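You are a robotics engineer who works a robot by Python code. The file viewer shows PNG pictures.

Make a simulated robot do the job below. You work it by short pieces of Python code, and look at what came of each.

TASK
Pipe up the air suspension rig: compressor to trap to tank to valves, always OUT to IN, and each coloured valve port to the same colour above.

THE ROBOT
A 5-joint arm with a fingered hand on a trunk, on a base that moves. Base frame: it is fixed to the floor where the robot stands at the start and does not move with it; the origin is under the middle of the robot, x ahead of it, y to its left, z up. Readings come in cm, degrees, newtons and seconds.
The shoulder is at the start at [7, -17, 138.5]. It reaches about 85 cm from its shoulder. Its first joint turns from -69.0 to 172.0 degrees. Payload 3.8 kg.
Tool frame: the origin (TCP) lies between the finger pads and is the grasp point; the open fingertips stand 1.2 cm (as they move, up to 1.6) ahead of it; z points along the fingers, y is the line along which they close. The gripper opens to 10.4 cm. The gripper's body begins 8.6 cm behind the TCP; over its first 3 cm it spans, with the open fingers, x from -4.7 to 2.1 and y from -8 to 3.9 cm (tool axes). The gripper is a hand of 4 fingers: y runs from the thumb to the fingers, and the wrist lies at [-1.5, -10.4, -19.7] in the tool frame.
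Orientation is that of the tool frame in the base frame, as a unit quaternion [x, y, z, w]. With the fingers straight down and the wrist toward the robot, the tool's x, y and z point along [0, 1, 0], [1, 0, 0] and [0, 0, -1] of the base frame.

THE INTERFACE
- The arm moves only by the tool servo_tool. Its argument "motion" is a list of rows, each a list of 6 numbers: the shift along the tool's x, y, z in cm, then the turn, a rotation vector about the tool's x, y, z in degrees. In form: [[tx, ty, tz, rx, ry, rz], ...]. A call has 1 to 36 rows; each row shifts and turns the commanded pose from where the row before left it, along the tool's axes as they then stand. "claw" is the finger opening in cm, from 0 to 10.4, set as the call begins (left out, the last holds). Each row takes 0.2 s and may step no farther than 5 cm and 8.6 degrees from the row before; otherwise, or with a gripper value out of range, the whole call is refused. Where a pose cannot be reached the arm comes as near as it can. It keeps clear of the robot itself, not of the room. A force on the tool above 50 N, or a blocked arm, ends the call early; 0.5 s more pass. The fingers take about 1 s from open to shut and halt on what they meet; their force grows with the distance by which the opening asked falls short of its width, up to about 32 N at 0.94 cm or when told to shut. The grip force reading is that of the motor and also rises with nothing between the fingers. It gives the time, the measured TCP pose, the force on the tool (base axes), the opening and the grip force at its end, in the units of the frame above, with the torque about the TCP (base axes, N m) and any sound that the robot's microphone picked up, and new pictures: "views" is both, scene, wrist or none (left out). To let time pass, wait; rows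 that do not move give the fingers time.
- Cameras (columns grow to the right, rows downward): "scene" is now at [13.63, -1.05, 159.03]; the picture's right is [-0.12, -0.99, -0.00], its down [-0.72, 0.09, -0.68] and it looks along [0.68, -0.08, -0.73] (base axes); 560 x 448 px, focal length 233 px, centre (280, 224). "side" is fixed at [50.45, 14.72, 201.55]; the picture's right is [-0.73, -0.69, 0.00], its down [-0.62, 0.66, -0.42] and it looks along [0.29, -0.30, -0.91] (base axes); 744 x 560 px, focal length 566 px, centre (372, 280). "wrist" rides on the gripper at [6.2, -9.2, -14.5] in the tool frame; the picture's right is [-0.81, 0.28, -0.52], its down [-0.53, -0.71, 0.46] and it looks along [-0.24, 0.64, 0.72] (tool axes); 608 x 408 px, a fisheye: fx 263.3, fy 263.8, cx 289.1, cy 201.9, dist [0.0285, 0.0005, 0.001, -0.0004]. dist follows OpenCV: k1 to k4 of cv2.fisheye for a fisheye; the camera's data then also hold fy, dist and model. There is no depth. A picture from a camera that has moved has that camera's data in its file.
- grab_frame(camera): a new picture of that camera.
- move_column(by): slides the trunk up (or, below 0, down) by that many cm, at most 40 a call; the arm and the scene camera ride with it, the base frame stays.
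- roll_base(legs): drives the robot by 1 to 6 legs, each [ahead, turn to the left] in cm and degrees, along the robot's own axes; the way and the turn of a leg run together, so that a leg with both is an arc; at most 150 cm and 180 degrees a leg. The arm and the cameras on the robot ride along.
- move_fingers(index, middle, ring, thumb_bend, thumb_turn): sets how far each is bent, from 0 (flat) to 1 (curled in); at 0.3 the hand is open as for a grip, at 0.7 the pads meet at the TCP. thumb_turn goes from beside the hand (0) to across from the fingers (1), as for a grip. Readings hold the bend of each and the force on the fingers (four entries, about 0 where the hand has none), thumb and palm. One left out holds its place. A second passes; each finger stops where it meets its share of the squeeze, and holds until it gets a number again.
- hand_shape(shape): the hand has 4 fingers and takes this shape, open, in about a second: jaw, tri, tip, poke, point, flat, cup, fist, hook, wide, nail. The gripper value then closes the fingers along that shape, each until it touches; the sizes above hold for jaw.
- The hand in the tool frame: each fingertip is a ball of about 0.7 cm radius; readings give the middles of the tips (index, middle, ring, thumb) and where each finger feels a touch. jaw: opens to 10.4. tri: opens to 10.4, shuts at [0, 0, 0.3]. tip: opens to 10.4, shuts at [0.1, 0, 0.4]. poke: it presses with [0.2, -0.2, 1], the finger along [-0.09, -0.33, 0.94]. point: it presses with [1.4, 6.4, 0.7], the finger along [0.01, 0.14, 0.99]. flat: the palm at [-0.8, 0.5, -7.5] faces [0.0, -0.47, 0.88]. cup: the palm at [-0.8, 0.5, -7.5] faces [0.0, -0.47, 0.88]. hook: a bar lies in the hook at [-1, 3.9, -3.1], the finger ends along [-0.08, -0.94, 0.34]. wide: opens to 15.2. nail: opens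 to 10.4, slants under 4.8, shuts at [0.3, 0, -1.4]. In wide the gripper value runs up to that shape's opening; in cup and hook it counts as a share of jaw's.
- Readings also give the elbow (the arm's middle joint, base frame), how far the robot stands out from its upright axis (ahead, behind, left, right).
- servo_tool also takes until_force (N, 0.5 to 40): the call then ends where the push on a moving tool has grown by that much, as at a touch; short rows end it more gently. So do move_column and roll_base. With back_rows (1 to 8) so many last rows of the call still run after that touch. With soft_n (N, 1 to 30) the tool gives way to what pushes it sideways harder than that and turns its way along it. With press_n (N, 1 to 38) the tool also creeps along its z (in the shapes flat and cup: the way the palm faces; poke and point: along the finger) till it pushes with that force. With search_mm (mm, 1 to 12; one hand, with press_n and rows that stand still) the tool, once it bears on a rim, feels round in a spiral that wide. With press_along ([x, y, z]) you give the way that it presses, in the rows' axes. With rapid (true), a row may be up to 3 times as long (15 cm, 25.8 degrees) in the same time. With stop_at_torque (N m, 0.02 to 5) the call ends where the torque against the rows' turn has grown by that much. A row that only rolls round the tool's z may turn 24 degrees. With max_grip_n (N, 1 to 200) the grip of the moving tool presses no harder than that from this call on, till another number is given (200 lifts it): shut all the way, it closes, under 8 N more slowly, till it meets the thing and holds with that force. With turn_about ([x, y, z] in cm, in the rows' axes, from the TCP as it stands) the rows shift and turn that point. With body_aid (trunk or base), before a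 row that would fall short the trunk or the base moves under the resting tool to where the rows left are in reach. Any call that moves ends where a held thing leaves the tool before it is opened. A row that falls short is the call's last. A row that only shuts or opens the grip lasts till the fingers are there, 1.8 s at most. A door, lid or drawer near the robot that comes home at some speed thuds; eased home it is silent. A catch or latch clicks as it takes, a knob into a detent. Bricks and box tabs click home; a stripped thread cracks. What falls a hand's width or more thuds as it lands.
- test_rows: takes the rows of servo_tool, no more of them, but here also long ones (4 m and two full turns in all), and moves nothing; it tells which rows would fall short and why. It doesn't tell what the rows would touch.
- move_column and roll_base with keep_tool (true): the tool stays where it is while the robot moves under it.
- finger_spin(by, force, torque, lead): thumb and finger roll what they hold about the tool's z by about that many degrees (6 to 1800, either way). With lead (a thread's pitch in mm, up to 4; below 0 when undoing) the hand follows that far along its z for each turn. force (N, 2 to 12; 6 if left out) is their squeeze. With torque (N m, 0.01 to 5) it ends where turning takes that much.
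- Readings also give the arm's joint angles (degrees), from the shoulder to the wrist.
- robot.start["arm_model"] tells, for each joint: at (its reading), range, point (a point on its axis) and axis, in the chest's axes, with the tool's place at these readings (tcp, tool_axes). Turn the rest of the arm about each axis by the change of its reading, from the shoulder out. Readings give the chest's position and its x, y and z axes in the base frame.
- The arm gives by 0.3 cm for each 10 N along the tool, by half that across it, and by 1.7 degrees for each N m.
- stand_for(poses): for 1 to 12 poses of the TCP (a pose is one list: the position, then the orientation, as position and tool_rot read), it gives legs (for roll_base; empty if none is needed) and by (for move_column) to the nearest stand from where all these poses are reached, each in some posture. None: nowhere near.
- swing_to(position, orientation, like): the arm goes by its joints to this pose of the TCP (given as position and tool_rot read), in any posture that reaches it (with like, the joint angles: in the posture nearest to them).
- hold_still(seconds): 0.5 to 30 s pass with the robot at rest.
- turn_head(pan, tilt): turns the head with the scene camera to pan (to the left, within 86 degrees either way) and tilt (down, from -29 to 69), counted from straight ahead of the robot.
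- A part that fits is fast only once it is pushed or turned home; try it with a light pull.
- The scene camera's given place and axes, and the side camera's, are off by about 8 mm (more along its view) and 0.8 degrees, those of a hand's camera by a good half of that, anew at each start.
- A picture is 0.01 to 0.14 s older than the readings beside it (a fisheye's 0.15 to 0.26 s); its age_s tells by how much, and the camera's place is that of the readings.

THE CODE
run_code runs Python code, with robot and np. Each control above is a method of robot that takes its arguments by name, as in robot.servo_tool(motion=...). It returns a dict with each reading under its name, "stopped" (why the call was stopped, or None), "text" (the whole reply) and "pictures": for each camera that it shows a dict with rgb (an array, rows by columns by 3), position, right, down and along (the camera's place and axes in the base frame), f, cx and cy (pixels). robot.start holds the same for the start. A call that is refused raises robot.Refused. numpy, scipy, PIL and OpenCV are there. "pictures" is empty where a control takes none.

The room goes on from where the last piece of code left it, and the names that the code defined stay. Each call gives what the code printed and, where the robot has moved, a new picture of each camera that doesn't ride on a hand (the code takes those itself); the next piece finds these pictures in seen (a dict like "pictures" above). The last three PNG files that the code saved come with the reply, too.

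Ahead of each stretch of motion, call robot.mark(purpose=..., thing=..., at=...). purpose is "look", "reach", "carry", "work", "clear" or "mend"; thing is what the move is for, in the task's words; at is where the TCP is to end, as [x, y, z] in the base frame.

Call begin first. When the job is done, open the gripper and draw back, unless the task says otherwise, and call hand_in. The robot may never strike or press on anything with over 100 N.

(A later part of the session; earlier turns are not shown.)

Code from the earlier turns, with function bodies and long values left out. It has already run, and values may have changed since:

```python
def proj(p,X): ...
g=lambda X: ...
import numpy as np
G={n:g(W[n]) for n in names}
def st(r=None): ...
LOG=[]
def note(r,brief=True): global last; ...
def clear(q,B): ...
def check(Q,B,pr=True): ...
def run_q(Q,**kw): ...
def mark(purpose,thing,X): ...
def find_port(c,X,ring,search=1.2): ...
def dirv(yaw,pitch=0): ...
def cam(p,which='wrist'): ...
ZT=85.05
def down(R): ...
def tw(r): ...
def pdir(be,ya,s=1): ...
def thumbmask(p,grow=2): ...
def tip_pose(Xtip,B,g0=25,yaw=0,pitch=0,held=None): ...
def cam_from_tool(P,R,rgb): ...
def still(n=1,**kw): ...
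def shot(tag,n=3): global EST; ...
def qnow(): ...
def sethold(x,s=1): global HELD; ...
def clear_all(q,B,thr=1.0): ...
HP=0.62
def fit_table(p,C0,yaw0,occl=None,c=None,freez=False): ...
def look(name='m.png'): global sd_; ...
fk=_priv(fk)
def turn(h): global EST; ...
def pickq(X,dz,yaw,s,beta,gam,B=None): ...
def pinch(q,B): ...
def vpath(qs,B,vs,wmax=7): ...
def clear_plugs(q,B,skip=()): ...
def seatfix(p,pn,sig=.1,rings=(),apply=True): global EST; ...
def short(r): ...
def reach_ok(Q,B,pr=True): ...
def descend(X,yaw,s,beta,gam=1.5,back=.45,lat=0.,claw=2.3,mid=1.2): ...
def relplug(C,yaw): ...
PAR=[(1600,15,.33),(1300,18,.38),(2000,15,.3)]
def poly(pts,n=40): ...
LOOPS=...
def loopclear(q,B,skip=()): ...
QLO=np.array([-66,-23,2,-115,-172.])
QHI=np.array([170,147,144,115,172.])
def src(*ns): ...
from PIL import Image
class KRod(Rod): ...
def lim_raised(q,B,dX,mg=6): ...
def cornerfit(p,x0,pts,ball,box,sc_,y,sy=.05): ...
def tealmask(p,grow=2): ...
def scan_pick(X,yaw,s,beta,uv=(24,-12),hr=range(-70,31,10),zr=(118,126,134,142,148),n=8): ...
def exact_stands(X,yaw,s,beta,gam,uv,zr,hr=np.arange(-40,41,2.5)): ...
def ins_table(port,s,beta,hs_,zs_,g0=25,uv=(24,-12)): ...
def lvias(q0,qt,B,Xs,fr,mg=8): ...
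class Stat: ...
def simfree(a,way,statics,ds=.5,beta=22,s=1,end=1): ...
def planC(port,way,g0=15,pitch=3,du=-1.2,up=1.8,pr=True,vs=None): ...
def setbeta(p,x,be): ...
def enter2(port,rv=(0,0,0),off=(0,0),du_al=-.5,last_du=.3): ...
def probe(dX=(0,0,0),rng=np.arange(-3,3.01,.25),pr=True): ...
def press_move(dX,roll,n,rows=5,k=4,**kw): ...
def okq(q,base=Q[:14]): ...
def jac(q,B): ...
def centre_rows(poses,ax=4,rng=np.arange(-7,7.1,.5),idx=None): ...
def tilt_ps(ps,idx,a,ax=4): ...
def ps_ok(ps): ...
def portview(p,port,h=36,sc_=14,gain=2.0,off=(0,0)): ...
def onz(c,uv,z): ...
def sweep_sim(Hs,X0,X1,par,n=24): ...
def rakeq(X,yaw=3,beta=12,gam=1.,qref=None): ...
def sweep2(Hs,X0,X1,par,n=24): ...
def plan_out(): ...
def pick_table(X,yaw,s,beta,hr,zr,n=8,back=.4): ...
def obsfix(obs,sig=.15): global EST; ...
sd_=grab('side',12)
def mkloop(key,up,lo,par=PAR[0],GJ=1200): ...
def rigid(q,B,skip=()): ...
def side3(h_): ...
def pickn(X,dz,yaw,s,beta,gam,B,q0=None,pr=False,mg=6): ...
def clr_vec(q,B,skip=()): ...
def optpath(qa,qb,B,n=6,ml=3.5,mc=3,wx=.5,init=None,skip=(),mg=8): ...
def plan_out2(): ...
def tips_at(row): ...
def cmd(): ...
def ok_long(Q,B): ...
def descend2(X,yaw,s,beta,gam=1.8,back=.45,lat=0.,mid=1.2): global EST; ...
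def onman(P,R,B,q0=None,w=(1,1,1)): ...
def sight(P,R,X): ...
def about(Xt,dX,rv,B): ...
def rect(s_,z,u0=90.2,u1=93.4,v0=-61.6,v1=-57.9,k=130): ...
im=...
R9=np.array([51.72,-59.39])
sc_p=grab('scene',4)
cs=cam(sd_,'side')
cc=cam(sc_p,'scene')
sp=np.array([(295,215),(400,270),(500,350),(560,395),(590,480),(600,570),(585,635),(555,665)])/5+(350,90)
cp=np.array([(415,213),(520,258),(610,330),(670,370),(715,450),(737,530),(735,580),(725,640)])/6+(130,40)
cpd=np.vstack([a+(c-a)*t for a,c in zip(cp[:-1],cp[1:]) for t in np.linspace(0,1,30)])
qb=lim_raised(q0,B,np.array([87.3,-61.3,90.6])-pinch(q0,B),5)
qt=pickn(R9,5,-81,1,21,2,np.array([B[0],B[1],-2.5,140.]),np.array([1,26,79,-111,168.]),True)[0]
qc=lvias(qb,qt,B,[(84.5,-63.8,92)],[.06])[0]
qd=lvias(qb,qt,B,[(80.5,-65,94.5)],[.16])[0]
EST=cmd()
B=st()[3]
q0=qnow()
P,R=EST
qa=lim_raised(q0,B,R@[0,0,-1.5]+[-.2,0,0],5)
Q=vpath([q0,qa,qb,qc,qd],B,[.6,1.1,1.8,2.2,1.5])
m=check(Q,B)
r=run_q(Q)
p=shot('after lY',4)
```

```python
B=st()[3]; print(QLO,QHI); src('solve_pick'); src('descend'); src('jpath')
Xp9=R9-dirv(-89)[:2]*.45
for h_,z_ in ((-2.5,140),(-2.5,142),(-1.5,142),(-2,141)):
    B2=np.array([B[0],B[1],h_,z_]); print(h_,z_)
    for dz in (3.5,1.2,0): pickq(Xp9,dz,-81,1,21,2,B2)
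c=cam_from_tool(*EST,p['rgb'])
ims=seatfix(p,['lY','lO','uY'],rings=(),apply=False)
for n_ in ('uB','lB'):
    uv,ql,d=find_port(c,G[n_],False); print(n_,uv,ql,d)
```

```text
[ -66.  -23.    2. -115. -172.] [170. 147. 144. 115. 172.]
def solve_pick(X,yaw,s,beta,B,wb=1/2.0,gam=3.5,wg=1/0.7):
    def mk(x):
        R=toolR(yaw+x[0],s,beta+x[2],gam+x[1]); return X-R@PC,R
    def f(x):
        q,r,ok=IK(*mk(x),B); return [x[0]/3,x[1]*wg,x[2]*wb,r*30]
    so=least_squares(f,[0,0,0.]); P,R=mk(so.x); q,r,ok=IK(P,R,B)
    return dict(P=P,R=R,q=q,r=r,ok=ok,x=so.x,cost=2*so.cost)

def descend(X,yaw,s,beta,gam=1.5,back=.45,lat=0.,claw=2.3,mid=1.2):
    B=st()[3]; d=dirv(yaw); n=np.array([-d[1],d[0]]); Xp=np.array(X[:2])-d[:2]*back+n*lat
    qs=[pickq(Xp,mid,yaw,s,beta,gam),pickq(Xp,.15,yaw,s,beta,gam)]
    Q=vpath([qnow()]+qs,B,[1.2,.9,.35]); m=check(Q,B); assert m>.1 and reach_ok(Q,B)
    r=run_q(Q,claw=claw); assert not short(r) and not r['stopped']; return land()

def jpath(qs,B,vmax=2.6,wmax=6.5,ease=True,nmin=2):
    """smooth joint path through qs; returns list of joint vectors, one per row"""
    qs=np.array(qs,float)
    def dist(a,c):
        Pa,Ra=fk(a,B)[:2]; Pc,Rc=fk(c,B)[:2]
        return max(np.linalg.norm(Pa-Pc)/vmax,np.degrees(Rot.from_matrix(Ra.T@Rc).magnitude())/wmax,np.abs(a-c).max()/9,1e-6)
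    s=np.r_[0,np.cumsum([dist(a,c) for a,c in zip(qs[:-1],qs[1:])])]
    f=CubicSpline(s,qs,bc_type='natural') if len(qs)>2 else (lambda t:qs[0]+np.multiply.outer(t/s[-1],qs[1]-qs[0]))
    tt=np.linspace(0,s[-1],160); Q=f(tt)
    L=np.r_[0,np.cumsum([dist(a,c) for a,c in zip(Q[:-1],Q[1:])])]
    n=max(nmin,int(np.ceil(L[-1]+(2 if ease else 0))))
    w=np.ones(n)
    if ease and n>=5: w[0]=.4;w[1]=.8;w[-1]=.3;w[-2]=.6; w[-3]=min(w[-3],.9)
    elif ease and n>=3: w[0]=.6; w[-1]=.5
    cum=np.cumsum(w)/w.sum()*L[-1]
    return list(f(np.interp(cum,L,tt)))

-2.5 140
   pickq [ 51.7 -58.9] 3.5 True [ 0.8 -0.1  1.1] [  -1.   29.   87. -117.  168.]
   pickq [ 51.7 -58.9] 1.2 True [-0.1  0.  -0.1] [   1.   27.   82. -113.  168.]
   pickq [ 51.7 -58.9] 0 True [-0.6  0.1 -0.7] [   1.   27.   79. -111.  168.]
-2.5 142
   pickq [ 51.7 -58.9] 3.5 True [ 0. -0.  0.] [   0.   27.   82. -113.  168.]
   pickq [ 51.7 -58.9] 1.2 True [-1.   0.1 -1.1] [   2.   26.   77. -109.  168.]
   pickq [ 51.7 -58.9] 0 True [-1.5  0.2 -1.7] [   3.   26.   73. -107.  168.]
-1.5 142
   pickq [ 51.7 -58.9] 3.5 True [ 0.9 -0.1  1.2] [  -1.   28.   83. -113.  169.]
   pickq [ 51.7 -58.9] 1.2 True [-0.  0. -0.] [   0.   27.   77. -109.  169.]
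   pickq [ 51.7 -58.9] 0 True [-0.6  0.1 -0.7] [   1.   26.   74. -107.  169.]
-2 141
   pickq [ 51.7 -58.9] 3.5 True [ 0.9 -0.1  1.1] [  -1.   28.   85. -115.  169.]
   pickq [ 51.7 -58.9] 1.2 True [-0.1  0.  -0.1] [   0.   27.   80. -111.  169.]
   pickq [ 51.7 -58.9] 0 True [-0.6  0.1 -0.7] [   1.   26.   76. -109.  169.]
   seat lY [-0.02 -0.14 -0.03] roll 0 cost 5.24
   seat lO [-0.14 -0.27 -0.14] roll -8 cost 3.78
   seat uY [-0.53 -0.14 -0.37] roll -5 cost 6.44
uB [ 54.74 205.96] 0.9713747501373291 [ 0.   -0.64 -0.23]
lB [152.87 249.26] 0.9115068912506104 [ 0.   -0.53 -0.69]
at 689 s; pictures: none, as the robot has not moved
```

```python
B2=np.array([B[0],B[1],-1.5,142.]); qt=pickq(Xp9,3.0,-81,1,21,2,B2)
mark('reach','last hose, plug for the blue valve port',np.r_[Xp9,ZT-.6])
r=note(robot.move_column(by=float(142-B[3]))); EST=st()[:2]; assert not r['stopped']
turn(-1.5)
B=st()[3]; qt=pickq(Xp9,3.0,-81,1,21,2,B); q0=qnow()
qv=lim_raised(qt+(q0-qt)*.12,B,np.r_[Xp9+[2.5,-.3],ZT+8]-pinch(qt+(q0-qt)*.12,B),2.5)
Q=vpath([q0,qv,qt],B,[3.5,2.5,.8]); m=check(Q,B)
for q in Q[::2]: print(pinch(q,B).round(1),q.round(0),clear(q,B),loopclear(q,B)[:3])
assert m>1.5 and reach_ok(Q,B)
r=run_q(Q); assert not r['stopped'] and not short(r)
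p=shot('R9 hover',4); Image.fromarray(np.clip(p['rgb']*1.4,0,255).astype(np.uint8)).resize((1216,816)).save('c.png')
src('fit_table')
```

```text
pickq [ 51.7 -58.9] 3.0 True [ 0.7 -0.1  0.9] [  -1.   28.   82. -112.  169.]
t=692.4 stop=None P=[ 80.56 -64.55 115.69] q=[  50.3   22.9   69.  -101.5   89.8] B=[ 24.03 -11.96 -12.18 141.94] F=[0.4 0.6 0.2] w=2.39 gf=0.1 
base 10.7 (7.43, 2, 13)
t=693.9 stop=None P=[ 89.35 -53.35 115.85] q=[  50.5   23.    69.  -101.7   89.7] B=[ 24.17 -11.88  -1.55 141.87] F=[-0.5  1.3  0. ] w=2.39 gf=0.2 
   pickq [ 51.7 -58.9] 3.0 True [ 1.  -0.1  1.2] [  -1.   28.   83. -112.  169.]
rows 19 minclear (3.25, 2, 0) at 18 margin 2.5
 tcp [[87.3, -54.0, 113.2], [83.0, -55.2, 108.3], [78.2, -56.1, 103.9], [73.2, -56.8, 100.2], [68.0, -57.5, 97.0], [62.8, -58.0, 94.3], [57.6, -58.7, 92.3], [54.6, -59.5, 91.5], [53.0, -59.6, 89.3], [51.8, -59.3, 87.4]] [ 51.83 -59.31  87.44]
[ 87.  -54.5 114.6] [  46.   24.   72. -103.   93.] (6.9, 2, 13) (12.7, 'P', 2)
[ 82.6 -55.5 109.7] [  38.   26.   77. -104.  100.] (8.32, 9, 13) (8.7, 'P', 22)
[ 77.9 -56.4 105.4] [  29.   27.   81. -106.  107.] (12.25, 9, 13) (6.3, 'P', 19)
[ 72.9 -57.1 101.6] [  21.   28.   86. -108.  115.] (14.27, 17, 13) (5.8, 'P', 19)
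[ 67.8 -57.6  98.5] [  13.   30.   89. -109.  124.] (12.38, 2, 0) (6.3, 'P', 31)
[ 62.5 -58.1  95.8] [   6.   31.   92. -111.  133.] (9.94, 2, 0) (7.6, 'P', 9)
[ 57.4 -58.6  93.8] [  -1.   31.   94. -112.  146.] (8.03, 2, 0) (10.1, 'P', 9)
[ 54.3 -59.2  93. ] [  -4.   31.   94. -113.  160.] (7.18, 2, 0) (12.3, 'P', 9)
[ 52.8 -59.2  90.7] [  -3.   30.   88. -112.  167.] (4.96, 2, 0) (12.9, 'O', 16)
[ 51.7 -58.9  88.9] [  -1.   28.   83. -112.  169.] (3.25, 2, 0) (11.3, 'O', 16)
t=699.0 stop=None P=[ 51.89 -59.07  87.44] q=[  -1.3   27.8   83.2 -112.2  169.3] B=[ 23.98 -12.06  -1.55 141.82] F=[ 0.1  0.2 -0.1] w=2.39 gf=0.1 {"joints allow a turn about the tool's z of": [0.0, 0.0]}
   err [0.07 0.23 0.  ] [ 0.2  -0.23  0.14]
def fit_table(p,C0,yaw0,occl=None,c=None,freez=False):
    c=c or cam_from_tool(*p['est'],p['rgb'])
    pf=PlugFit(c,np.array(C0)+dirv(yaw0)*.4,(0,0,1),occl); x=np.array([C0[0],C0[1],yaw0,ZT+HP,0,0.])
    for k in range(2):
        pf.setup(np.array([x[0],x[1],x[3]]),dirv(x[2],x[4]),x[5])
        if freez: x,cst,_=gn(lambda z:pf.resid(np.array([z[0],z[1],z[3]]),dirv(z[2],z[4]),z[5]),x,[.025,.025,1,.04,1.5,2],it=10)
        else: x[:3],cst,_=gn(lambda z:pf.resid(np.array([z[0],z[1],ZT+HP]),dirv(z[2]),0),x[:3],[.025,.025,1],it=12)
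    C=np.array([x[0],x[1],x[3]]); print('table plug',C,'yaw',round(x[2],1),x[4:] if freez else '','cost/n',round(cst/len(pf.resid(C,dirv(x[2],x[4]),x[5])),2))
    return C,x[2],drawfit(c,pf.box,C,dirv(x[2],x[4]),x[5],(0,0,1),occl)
at 699 s; pictures: scene, side, c.png
```

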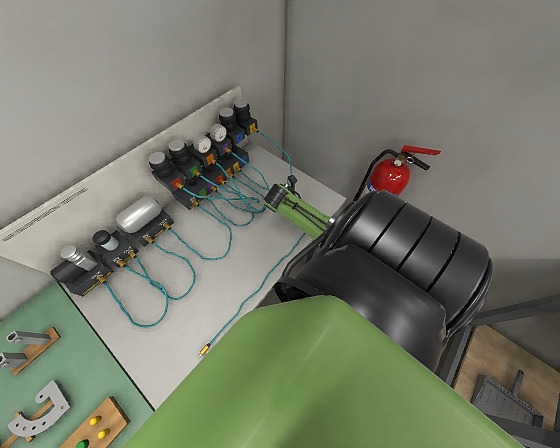

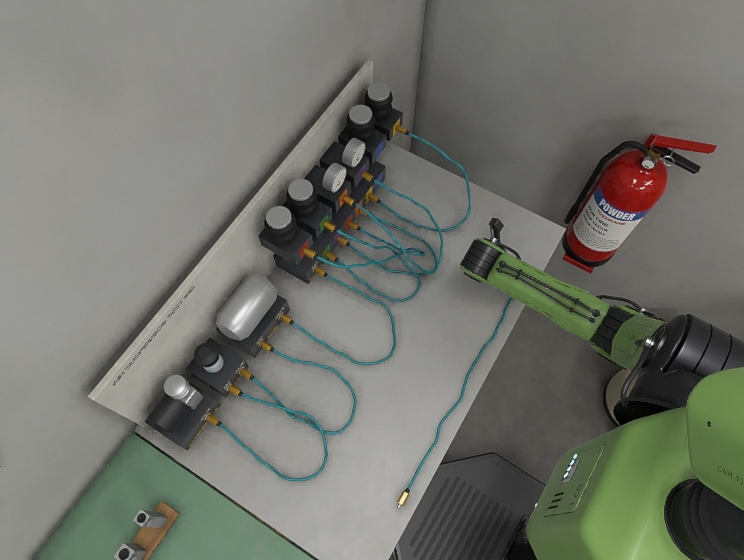

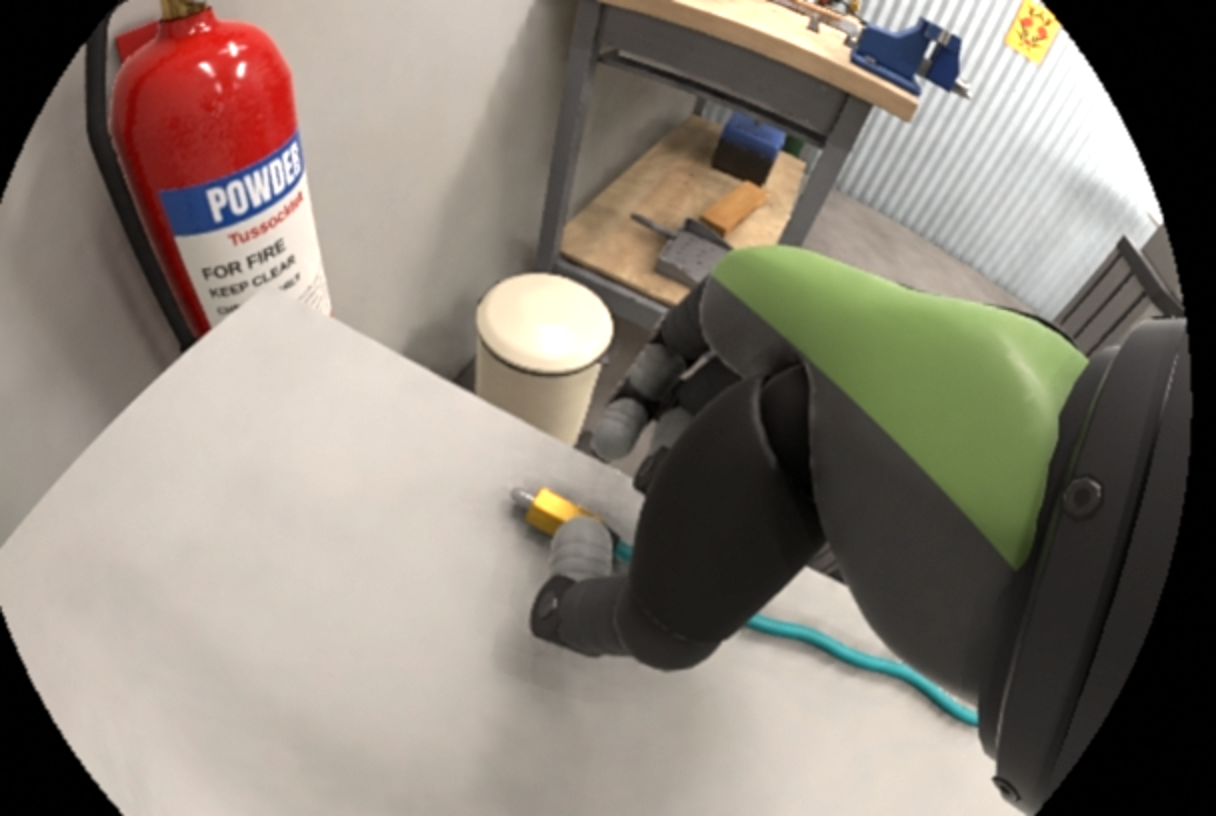

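```python
C9,y9,im=fit_table(p,R9,-89,occl=thumbmask(p)|tealmask(p)); Image.fromarray(im).save('a.png')
print(p['est'][0],p['tool'][0]); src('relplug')
```

```text
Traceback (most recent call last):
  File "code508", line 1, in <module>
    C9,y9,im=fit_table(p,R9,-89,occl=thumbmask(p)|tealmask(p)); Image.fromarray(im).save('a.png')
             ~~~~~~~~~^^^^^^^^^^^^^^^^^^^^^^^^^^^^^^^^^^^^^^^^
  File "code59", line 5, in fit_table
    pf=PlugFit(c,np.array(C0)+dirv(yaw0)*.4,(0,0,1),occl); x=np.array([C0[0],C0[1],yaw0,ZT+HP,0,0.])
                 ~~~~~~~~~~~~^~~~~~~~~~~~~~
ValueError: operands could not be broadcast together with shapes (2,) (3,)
at 699 s; pictures: none, as the robot has not moved
```

```python
C9,y9,im=fit_table(p,np.r_[R9,ZT+HP],-89,occl=thumbmask(p)|tealmask(p)); Image.fromarray(im).save('a.png')
print(p['est'][0],p['tool'][0]); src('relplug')
```

```text
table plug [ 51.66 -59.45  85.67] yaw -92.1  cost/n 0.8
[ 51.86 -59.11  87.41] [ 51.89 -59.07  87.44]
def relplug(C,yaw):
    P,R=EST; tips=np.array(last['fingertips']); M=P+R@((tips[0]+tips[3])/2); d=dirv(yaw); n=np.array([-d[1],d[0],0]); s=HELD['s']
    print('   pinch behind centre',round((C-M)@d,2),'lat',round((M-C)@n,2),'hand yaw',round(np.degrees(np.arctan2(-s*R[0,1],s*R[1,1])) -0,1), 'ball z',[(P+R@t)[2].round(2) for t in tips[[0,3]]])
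at 699 s; pictures: a.png
```

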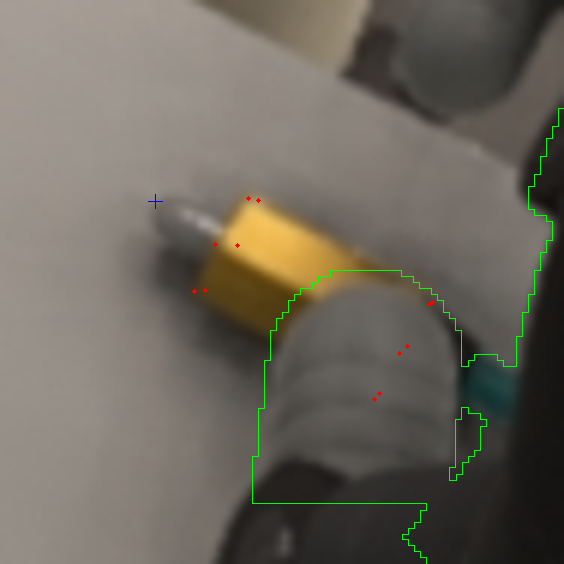

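```python
sethold([.66,-.1,-1.38,21,0,30],1)
Xp9=C9[:2]-dirv(-91)[:2]*.4
r=descend(Xp9,-82,1,21,gam=2.,back=0)
p=shot('R9 landed',4)
C9b,y9b,im=fit_table(p,C9,-91,occl=thumbmask(p)|tealmask(p)); Image.fromarray(im).save('a.png'); relplug(C9b,y9b)
```

```text
pickq [ 51.7 -59. ] 1.2 True [ 0.4 -0.   0.4] [   0.   27.   78. -109.  170.]
   pickq [ 51.7 -59. ] 0.15 True [-0.1  0.  -0.1] [   1.   26.   75. -107.  170.]
rows 4 minclear (0.39, 2, 0) at 3 margin 2.1
 tcp [[51.8, -59.3, 86.4], [51.8, -59.4, 85.6], [51.8, -59.4, 85.0], [51.8, -59.4, 84.6]] [ 51.77 -59.39  84.58]
t=700.5 stop=None P=[ 51.89 -59.37  84.58] q=[   1.1   26.5   75.  -107.   169.9] B=[ 23.97 -12.06  -1.55 141.82] F=[-1.1 -0.5  0.5] w=2.39 gf=0.1 {"joints allow a turn about the tool's z of": [0.0, 0.0]}
   err [0.13 0.01 0.  ] [-0.15 -0.13  0.23]
t=701.3 stop=None P=[ 51.78 -59.35  84.44] q=[   1.1   26.5   74.5 -106.7  169.9] B=[ 23.95 -12.04  -1.55 141.82] F=[-0.1 -0.5  2. ] w=2.41 gf=0.0 {'mean force': [0.01, -0.23, 0.41], 'touch': [[-0.28, 2.17, -0.87], None, None, None], "joints allow a turn about the tool's z of": [0.0, 0.0]}
   touch w [array([ 49.53, -59.08,  85.07]), None, None, None] balls [array([ 49.77, -59.33,  85.78]), array([ 53.58, -58.75,  86.03])] ff [2.4, 0.1, 0.1, 0.0, 0.0, 0.0]
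   torque [0.02 0.03 0.02]
table plug [ 51.56 -59.4   85.67] yaw -88.3  cost/n 1.14
   pinch behind centre 0.32 lat 0.06 hand yaw 98.0 ball z [np.float64(85.76), np.float64(86.01)]
at 701 s; pictures: scene, side, a.png
```

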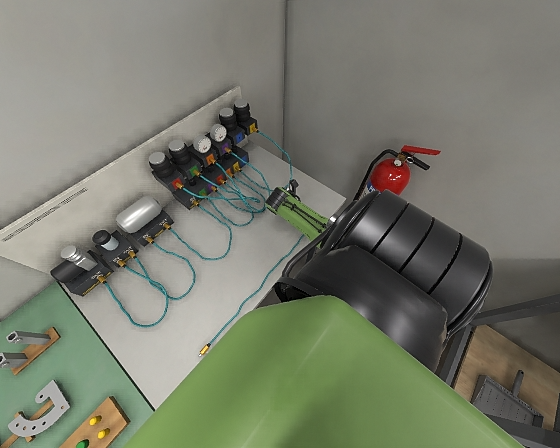

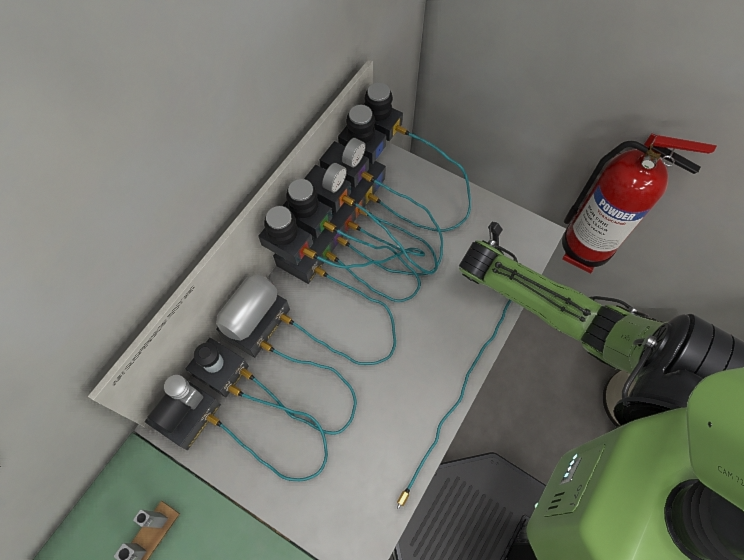

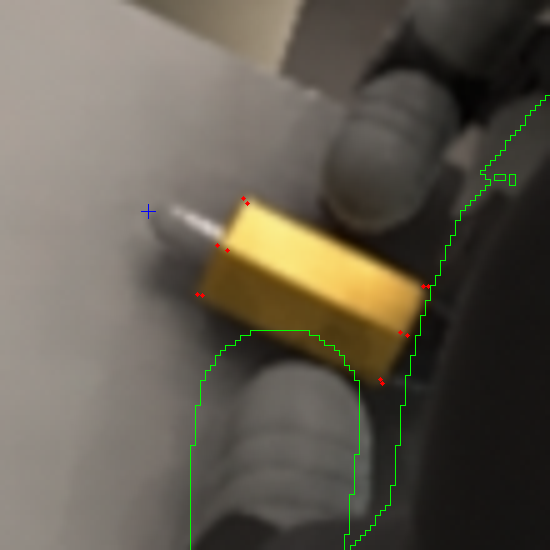

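```python
r=still(7,claw=0,max_grip_n=200,press_n=3,press_along=down(EST[1])); tw(r); print(r['fingertips'])
p=shot('R9 shut',5)
Image.fromarray(np.clip(p['rgb']*1.5,0,255).astype(np.uint8)).crop((240,190,330,270)).resize((90*13,80*13),Image.LANCZOS).save('b.png')
```

```text
t=703.5 stop=None P=[ 51.88 -59.41  84.4 ] q=[   1.2   26.4   74.5 -106.6  169.9] B=[ 23.94 -12.01  -1.55 141.82] F=[-0.2  0.5  4. ] w=0.86 gf=31.8 {'mean force': [-0.23, -0.4, 3.27], 'touch': [[0.41, 0.75, -1.14], None, None, [0.45, -0.74, -1.15]], "joints allow a turn about the tool's z of": [0.0, 0.0]}
   touch w [array([ 51.09, -59.49,  85.58]), None, None, array([ 52.57, -59.32,  85.66])] balls [array([ 50.73, -59.4 ,  85.87]), array([ 52.99, -58.91,  86.03])] ff [27.5, 0.0, 0.0, 0.0, 27.6, 0.1]
[[0.38, 1.08, -1.47], [-0.84, -0.2, -5.82], [-2.48, -0.5, -6.36], [0.25, -1.23, -1.6]]
at 704 s; pictures: scene, side, b.png
```

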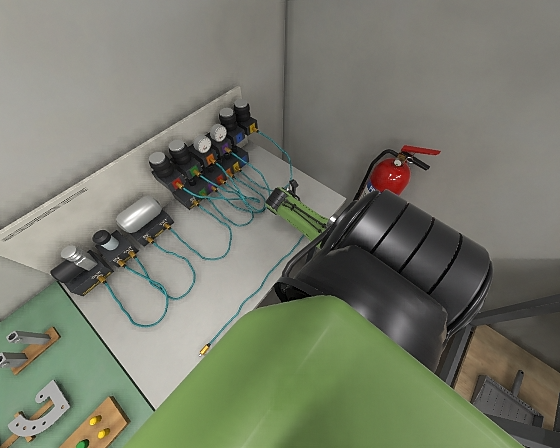

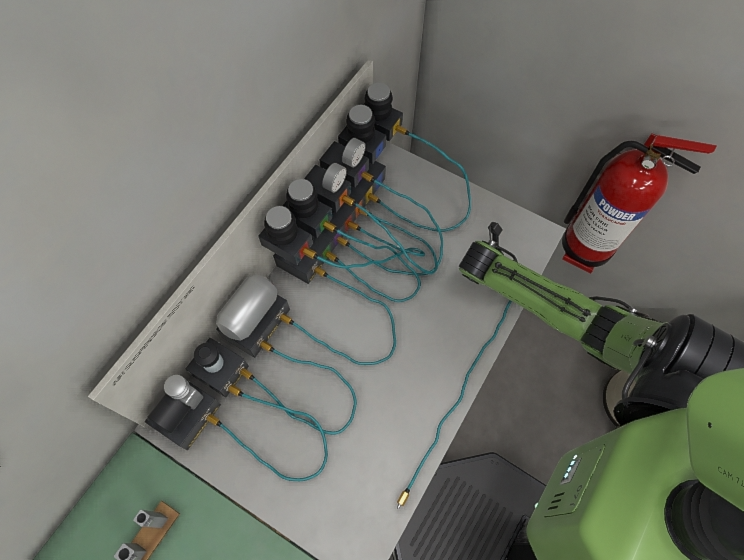

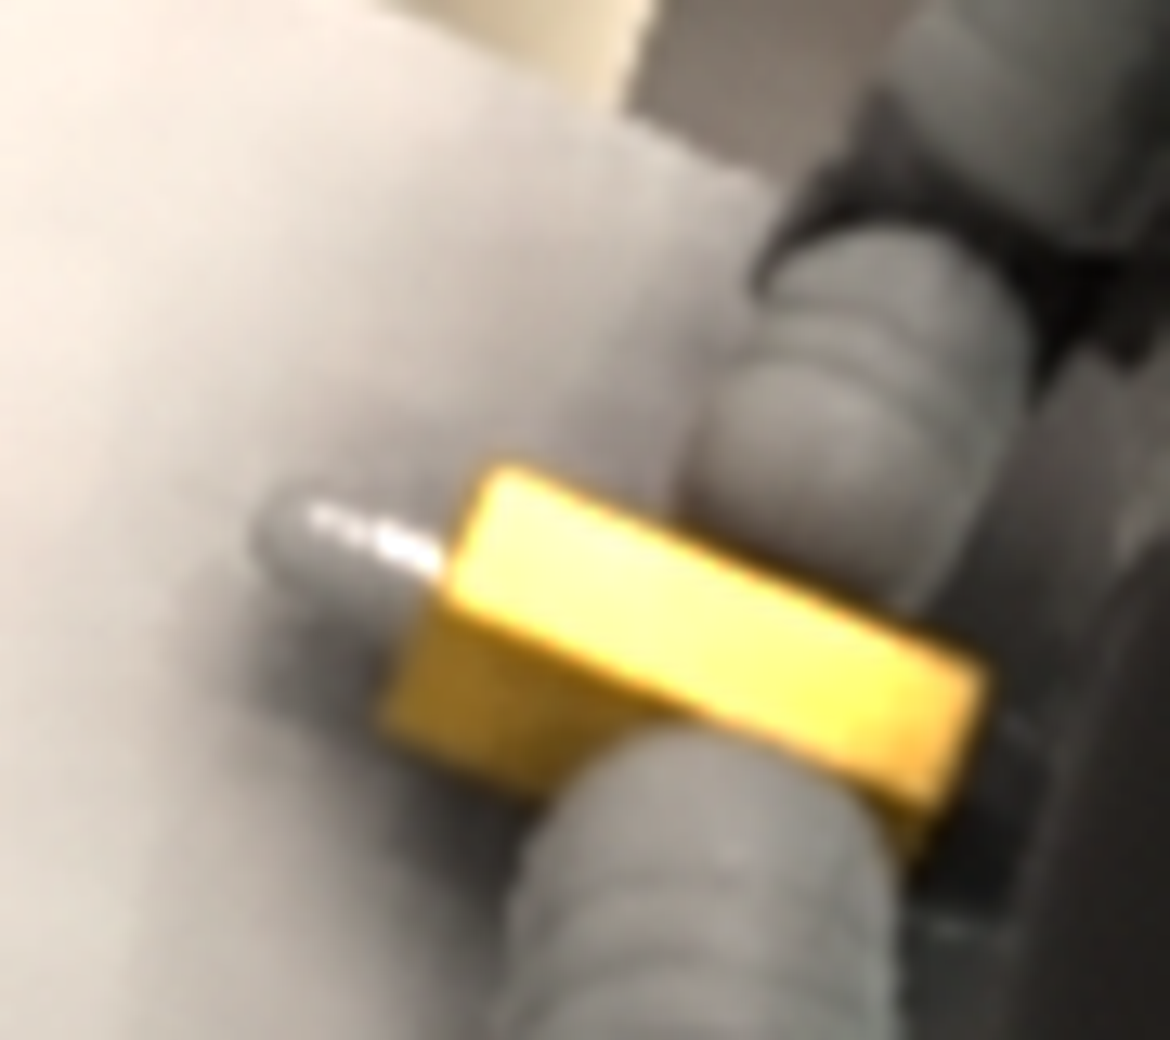

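```python
prev=None
for i,r_ in enumerate(LOG):
    if prev is not None and prev['grasp_force']<3 and r_['grasp_force']>8 and g(r_['position'])[2]<85.5:
        f=lambda s_:(s_['grip_width'],s_['grasp_force'],[None if t is None else t for t in (s_.get('touch') or [None]*4)][::3])
        P_,R_=st(r_)[:2]
        print(round(r_['time_s']),'z',round(P_[2],2),'lean',round(np.degrees(np.arcsin(abs(R_[2,0])))),f(r_)); 
        for s_ in LOG[i+1:i+4]: print('        ',round(s_['time_s']),round(g(s_['position'])[2],1),f(s_))
    prev=r_
pts3=[(500,458),(440,595),(378,725),(995,670),(940,815),(912,875)]
x=cornerfit(p,np.r_[.66,-.1,-1.2,21,5,0],pts3,(305,540),(240,190),13,-.05,.05); print(EST[1]@pdir(x[3],x[4],1),EST[0]+EST[1]@x[:3])
C9c,y9c,im=fit_table(p,C9b,-88,occl=thumbmask(p)|tealmask(p)); print(EST[1].T@(C9c-EST[0]),EST[1].T@dirv(y9c))
```

```text
63 z 84.46 lean 33 (1.1, 8.4, [[0.35, 0.59, -1.18], [0.08, -0.95, -1.38]])
         64 86.7 (0.72, 5.6, [[0.44, 0.54, -0.87], [0.42, -0.77, -1.01]])
         66 84.8 (0.7, 7.1, [[0.5, 0.59, -0.9], [0.42, -0.89, -1.05]])
         67 84.8 (2.23, 0.0, [None, None])
70 z 84.47 lean 33 (0.84, 31.9, [[0.42, 0.68, -1.05], [0.4, -0.83, -1.25]])
         72 86.9 (0.76, 14.2, [[0.41, 0.6, -1.11], [0.43, -0.87, -1.12]])
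         76 86.4 (0.76, 14.1, [[0.27, 0.63, -1.14], [0.46, -0.82, -1.13]])
         78 86.4 (0.67, 19.1, [[0.2, 0.54, -0.97], [0.25, -0.66, -1.02]])
105 z 85.12 lean 46 (0.84, 32.3, [[0.22, 0.67, -0.63], [0.03, -0.67, -0.98]])
         106 87.2 (0.72, 13.8, [[0.08, 0.63, -0.98], [0.03, -0.71, -1.25]])
         108 94.6 (0.71, 14.5, [[0.15, 0.6, -1.06], [0.12, -0.75, -1.24]])
         113 87.1 (0.71, 14.6, [[0.07, 0.51, -1.06], [0.18, -0.81, -1.21]])
151 z 84.67 lean 28 (0.22, 32.1, [[0.57, 0.31, -0.88], [0.63, -1.07, -0.77]])
         153 86.9 (0.29, 14.1, [[0.27, 0.28, -0.88], [0.65, -1.02, -0.96]])
         157 86.6 (0.32, 13.9, [[0.3, 0.21, -0.8], [0.5, -0.95, -1.03]])
         159 86.8 (0.32, 18.7, [[0.21, 0.23, -0.8], [0.54, -1.16, -1.03]])
179 z 84.45 lean 24 (0.63, 31.4, [[0.57, 0.49, -1.02], [0.4, -0.87, -1.12]])
         180 87.0 (0.57, 14.0, [[0.33, 0.47, -1.0], [0.34, -0.77, -1.14]])
         185 86.7 (0.57, 14.3, [[0.24, 0.45, -0.91], [0.24, -0.88, -1.12]])
         185 86.7 (0.53, 14.8, [[0.33, 0.39, -0.89], [0.41, -0.93, -1.12]])
223 z 85.04 lean 43 (0.6, 32.1, [[0.07, 0.6, -0.91], [0.14, -0.85, -1.01]])
         225 88.0 (0.5, 14.4, [[0.77, 0.48, -1.29], [0.26, -0.74, -1.23]])
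         230 86.9 (0.51, 14.3, [[0.2, 0.53, -1.11], [0.18, -0.83, -1.21]])
         232 86.5 (0.5, 14.2, [[0.15, 0.48, -1.1], [-0.04, -0.8, -1.27]])
257 z 84.9 lean 40 (0.84, 32.0, [[-0.02, 0.57, -0.86], [0.1, -0.61, -0.85]])
         258 87.6 (0.85, 14.6, [[0.07, 0.63, -0.97], [0.09, -0.8, -1.01]])
         262 89.1 (0.86, 14.8, [[0.0, 0.59, -0.87], [-0.11, -0.73, -1.16]])
         262 89.1 (0.86, 14.4, [[-0.03, 0.59, -0.99], [0.13, -0.77, -1.06]])
300 z 84.49 lean 26 (0.78, 32.6, [[0.38, 0.64, -1.13], [0.45, -0.75, -1.08]])
         303 96.4 (0.79, 14.0, [[0.39, 0.62, -1.04], [0.37, -0.7, -1.2]])
         304 96.6 (0.78, 14.1, [[0.33, 0.49, -0.99], [0.26, -0.7, -1.14]])
         310 86.1 (0.81, 14.4, [[0.21, 0.47, -1.0], [0.31, -0.8, -1.19]])
339 z 85.04 lean 44 (0.69, 32.2, [[-0.01, 0.63, -0.89], [0.22, -0.82, -1.05]])
         345 99.2 (0.68, 14.6, [[0.21, 0.47, -1.09], [0.23, -0.82, -1.17]])
         347 99.4 (0.72, 14.5, [[0.08, 0.52, -1.14], [0.18, -0.76, -1.05]])
         348 99.2 (0.66, 31.8, [[-0.01, 0.58, -0.92], [0.07, -0.76, -0.92]])
366 z 85.14 lean 45 (0.66, 31.8, [[0.21, 0.59, -1.01], [0.18, -0.74, -1.06]])
         373 99.3 (0.72, 14.2, [[0.08, 0.56, -1.07], [0.09, -0.68, -1.07]])
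         375 99.6 (0.71, 22.8, [[0.19, 0.63, -1.07], [0.19, -0.71, -1.12]])
         376 99.6 (0.67, 32.1, [[0.1, 0.64, -1.0], [0.14, -0.7, -1.01]])
399 z 84.44 lean 25 (0.83, 14.5, [[0.39, 0.72, -1.24], [0.25, -0.7, -1.62]])
         402 92.6 (0.83, 15.1, [[0.38, 0.65, -1.36], [0.3, -0.71, -1.64]])
         404 92.5 (0.82, 14.7, [[0.28, 0.54, -1.39], [0.34, -0.7, -1.64]])
         412 86.1 (0.79, 14.6, [[0.42, 0.54, -1.31], [0.37, -0.8, -1.59]])
439 z 84.95 lean 39 (0.83, 31.6, [[0.06, 0.59, -0.85], [0.16, -0.8, -0.93]])
         446 99.3 (0.78, 14.2, [[0.36, 0.57, -1.42], [0.23, -0.68, -1.2]])
         448 99.0 (0.72, 17.1, [[0.17, 0.49, -1.18], [0.17, -0.79, -1.21]])
         449 99.0 (0.72, 13.2, [[0.14, 0.5, -1.15], [0.2, -0.79, -1.11]])
478 z 84.4 lean 28 (0.71, 31.6, [[0.27, 0.62, -1.26], [0.41, -0.8, -1.25]])
         480 93.8 (0.74, 15.0, [[0.41, 0.56, -1.13], [0.38, -0.86, -1.0]])
         483 93.7 (0.72, 14.8, [[0.08, 0.48, -0.95], [0.13, -0.78, -1.21]])
         488 86.2 (0.77, 14.4, [[1.2, 0.32, -1.08], [0.43, -0.93, -1.14]])
508 z 84.55 lean 20 (0.49, 32.6, [[0.42, 0.6, -1.18], [0.23, -0.7, -1.4]])
         510 86.3 (0.48, 31.5, [[0.41, 0.6, -1.22], [0.3, -0.7, -1.38]])
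         513 86.2 (0.5, 31.6, [[0.37, 0.56, -1.28], [0.27, -0.71, -1.39]])
         514 86.2 (0.5, 31.9, [[0.41, 0.64, -1.28], [0.26, -0.74, -1.37]])
531 z 84.45 lean 24 (0.8, 31.6, [[0.32, 0.54, -1.09], [0.3, -0.86, -1.23]])
         537 85.8 (0.74, 15.1, [[0.3, 0.4, -1.02], [0.29, -0.85, -1.19]])
         540 86.0 (0.8, 19.2, [[0.27, 0.51, -1.07], [0.02, -0.87, -1.04]])
         541 86.0 (0.81, 13.4, [[0.18, 0.56, -1.04], [0.41, -0.78, -1.16]])
564 z 84.29 lean 24 (0.81, 18.8, [[0.41, 0.49, -1.14], [0.47, -0.72, -1.31]])
         566 90.0 (0.87, 14.5, [[0.25, 0.63, -1.37], [0.35, -0.78, -1.36]])
         568 90.0 (0.87, 14.4, [[0.34, 0.57, -1.37], [0.35, -0.78, -1.45]])
         573 98.8 (0.89, 14.4, [[0.3, 0.48, -1.41], [0.21, -0.82, -1.52]])
604 z 85.06 lean 44 (0.68, 31.7, [[0.01, 0.61, -1.01], [0.11, -0.89, -0.92]])
         612 99.8 (0.72, 13.6, [[0.22, 0.54, -1.22], [0.1, -0.75, -1.16]])
         613 99.7 (0.74, 14.5, [[0.23, 0.62, -1.37], [0.12, -0.68, -1.09]])
         615 99.7 (0.71, 32.1, [[0.1, 0.59, -1.04], [0.1, -0.6, -1.02]])
636 z 84.39 lean 28 (1.24, 11.5, [[-0.1, 1.25, -1.0], [0.04, -0.84, -1.28]])
         636 84.3 (0.85, 14.3, [[0.61, 0.42, -1.35], [0.38, -0.78, -1.49]])
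         639 89.8 (0.79, 14.7, [[0.38, 0.47, -1.38], [0.29, -0.88, -1.39]])
         641 89.9 (0.79, 14.5, [[0.43, 0.52, -1.52], [0.28, -0.78, -1.4]])
704 z 84.4 lean 21 (0.86, 31.8, [[0.41, 0.75, -1.14], [0.45, -0.74, -1.15]])
   cornerfit [ 0.57 -0.11 -1.25 20.86  6.99  4.74] cost 24.2 sd [0.03 0.04 0.07 1.34 1.05 1.61]
[ 0.02 -1.   -0.  ] [ 51.91 -59.45  85.8 ]
table plug [ 51.77 -59.48  85.67] yaw -84.8  cost/n 1.28
[ 0.54  0.04 -1.13] [0.93 0.05 0.36]
at 704 s; pictures: none, as the robot has not moved
```

```python
sethold([.56,-.04,-1.17,21,4.5,0],1)
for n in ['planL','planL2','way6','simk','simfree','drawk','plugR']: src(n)
B=st()[3]
for pitch in (5,7):
  for h_,z_ in ((-8,119),(-6,119),(-4,119),(-6,122),(-4,122),(-2,122),(-1.55,122),(-1.55,125),(-4,125)):
    B2=np.array([B[0],B[1],h_,z_]); o=tip_pose(G['lB']+[1,0,0],B2,18,0,pitch)
    if o is None: print(pitch,h_,z_,None); continue
    print(pitch,h_,z_,'gam',round(o['gam'],1),o['q'].round(0),clear_all(o['q'],B2,.9),clear_plugs(o['q'],B2)[:2],loopclear(o['q'],B2)[:3])
```

```text
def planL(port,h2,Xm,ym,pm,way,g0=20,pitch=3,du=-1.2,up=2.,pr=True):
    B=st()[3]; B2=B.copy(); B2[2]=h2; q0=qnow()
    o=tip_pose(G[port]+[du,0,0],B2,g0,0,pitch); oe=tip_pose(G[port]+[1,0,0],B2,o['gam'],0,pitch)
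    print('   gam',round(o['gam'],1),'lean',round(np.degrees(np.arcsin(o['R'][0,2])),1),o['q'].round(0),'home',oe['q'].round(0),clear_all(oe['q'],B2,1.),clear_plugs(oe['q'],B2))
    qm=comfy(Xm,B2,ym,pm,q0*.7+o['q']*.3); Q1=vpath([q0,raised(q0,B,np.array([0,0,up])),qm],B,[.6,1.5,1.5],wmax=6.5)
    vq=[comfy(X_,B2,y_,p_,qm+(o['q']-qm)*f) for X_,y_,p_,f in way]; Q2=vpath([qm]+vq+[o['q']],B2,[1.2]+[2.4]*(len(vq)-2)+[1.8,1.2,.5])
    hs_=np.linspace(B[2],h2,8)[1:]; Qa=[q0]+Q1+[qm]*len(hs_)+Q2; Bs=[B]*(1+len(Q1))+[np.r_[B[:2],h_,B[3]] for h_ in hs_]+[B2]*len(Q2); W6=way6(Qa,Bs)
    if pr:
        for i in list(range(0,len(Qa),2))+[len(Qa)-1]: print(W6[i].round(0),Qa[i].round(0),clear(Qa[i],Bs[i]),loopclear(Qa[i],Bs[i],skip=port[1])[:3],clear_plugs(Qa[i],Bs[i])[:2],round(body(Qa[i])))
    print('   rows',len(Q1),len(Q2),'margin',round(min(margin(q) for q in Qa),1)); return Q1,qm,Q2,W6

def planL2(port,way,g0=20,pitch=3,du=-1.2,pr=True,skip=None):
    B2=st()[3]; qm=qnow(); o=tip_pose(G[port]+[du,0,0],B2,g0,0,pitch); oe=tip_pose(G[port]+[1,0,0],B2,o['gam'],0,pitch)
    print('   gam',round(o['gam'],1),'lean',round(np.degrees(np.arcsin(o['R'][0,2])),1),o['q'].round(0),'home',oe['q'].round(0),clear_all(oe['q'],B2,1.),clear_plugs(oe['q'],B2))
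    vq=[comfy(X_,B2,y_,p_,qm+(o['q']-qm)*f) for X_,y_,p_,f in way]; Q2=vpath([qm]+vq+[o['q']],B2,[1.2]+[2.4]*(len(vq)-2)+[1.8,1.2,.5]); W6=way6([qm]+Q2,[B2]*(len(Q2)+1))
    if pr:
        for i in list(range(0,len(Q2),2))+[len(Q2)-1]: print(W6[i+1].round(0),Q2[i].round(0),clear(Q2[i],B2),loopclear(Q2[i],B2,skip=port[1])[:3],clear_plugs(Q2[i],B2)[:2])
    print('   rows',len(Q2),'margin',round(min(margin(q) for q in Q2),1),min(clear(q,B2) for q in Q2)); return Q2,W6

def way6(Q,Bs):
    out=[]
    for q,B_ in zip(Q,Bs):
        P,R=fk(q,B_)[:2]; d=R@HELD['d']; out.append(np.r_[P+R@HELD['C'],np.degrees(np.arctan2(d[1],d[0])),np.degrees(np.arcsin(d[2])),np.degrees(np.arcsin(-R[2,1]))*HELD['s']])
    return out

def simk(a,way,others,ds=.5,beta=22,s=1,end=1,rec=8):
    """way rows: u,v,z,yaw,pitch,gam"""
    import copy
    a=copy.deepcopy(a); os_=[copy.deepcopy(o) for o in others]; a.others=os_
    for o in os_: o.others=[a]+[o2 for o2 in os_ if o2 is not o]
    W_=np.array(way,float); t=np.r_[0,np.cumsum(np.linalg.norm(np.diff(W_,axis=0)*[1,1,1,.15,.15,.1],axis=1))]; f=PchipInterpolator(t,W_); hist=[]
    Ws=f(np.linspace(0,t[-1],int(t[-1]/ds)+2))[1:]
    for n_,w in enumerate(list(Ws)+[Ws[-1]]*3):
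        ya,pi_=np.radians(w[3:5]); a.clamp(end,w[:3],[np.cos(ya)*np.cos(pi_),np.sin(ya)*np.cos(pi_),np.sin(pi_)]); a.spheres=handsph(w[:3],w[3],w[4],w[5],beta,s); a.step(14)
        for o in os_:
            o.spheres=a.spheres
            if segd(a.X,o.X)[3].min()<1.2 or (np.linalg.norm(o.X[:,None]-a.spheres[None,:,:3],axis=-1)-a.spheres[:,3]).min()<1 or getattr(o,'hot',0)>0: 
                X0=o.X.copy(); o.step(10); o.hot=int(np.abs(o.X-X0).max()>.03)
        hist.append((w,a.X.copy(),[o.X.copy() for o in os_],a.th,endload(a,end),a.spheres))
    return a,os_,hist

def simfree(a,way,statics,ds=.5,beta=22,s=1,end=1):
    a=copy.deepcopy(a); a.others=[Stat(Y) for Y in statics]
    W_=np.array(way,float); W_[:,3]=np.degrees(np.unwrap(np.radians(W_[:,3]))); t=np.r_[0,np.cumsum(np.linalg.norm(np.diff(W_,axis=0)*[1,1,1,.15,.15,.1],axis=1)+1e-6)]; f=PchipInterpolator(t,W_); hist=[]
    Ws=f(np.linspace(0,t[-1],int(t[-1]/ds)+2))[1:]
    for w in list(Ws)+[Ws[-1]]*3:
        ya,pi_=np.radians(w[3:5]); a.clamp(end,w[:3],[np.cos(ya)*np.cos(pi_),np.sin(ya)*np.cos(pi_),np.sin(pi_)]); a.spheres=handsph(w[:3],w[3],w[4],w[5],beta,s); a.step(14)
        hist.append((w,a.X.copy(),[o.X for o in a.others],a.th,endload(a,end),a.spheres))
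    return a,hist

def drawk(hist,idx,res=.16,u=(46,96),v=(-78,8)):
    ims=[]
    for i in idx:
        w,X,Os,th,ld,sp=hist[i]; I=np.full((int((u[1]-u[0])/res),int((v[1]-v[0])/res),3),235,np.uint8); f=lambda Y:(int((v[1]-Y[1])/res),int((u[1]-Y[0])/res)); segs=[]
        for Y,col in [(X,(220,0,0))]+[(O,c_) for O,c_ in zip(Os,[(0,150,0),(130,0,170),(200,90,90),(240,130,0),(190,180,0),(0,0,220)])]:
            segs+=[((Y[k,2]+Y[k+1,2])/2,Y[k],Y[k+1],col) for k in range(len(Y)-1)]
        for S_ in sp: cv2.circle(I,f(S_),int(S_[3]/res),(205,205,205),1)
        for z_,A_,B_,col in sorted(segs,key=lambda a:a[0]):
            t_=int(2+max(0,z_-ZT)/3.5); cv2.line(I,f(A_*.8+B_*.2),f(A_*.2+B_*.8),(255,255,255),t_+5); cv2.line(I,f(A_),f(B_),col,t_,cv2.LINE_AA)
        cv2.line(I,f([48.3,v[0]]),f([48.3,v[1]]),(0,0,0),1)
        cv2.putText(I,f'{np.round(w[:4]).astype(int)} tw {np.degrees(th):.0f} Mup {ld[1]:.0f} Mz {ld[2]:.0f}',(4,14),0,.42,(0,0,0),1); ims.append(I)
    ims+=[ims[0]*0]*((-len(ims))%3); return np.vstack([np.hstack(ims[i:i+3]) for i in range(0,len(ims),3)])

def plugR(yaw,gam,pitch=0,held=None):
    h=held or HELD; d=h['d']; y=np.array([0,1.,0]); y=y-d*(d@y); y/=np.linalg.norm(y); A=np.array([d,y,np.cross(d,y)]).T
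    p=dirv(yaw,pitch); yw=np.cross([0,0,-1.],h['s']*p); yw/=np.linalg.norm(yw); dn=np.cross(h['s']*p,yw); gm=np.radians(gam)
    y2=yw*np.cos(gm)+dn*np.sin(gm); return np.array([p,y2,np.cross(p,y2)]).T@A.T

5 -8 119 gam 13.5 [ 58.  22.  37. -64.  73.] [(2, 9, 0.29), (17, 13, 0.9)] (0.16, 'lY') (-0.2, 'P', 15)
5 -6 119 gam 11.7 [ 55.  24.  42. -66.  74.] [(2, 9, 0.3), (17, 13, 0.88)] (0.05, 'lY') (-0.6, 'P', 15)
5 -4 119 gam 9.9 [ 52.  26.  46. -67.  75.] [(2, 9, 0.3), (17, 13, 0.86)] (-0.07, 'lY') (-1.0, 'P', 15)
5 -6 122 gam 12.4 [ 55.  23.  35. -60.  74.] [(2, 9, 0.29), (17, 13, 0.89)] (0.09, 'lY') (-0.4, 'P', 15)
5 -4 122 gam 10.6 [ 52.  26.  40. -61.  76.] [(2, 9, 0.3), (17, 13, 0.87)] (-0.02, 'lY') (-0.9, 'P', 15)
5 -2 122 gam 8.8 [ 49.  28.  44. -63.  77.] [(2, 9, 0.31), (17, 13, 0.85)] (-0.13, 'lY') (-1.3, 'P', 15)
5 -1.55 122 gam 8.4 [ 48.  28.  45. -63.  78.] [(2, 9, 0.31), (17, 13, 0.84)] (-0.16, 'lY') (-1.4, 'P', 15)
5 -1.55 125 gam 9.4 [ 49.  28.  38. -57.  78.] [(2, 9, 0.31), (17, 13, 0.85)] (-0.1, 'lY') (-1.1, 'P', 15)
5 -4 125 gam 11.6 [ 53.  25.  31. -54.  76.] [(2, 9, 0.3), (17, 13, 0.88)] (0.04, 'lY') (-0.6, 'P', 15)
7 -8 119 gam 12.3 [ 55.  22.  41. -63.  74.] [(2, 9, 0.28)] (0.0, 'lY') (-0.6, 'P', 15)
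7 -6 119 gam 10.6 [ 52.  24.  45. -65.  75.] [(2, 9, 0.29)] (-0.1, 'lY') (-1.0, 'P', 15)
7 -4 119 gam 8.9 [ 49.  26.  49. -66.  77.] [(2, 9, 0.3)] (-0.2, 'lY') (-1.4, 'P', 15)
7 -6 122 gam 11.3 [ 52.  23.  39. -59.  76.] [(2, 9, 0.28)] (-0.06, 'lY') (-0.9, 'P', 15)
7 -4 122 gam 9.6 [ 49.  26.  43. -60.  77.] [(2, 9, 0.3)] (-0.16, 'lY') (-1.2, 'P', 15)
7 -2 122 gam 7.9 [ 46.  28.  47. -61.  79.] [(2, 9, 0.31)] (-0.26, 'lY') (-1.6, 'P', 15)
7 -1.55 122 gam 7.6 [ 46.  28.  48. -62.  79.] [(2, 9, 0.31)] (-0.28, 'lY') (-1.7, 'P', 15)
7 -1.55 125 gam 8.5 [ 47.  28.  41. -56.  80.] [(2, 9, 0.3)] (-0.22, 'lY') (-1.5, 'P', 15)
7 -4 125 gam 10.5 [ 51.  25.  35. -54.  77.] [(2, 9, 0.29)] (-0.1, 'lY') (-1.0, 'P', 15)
at 704 s; pictures: none, as the robot has not moved
```

```python
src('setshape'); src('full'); print(PAR); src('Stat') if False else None
import inspect
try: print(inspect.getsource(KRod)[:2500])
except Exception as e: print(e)
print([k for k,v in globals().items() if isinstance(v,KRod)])
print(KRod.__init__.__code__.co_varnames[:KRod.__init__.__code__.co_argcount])
k=KRod((51.15,-6.06),(51.77,-59.48),*PAR[0]); print(k.X.shape,k.X[:3],k.X[-3:])
```

```text
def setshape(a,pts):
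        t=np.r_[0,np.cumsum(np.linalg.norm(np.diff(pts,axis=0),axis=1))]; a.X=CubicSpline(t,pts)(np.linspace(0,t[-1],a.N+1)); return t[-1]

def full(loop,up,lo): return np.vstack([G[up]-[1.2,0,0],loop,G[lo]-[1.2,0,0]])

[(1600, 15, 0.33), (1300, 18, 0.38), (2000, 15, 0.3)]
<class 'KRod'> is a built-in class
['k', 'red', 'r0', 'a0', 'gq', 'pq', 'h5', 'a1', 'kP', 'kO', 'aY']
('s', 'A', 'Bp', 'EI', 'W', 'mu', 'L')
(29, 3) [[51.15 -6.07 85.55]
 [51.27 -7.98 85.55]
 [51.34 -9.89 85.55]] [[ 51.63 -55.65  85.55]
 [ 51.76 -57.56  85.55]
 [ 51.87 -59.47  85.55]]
at 704 s; pictures: none, as the robot has not moved
```

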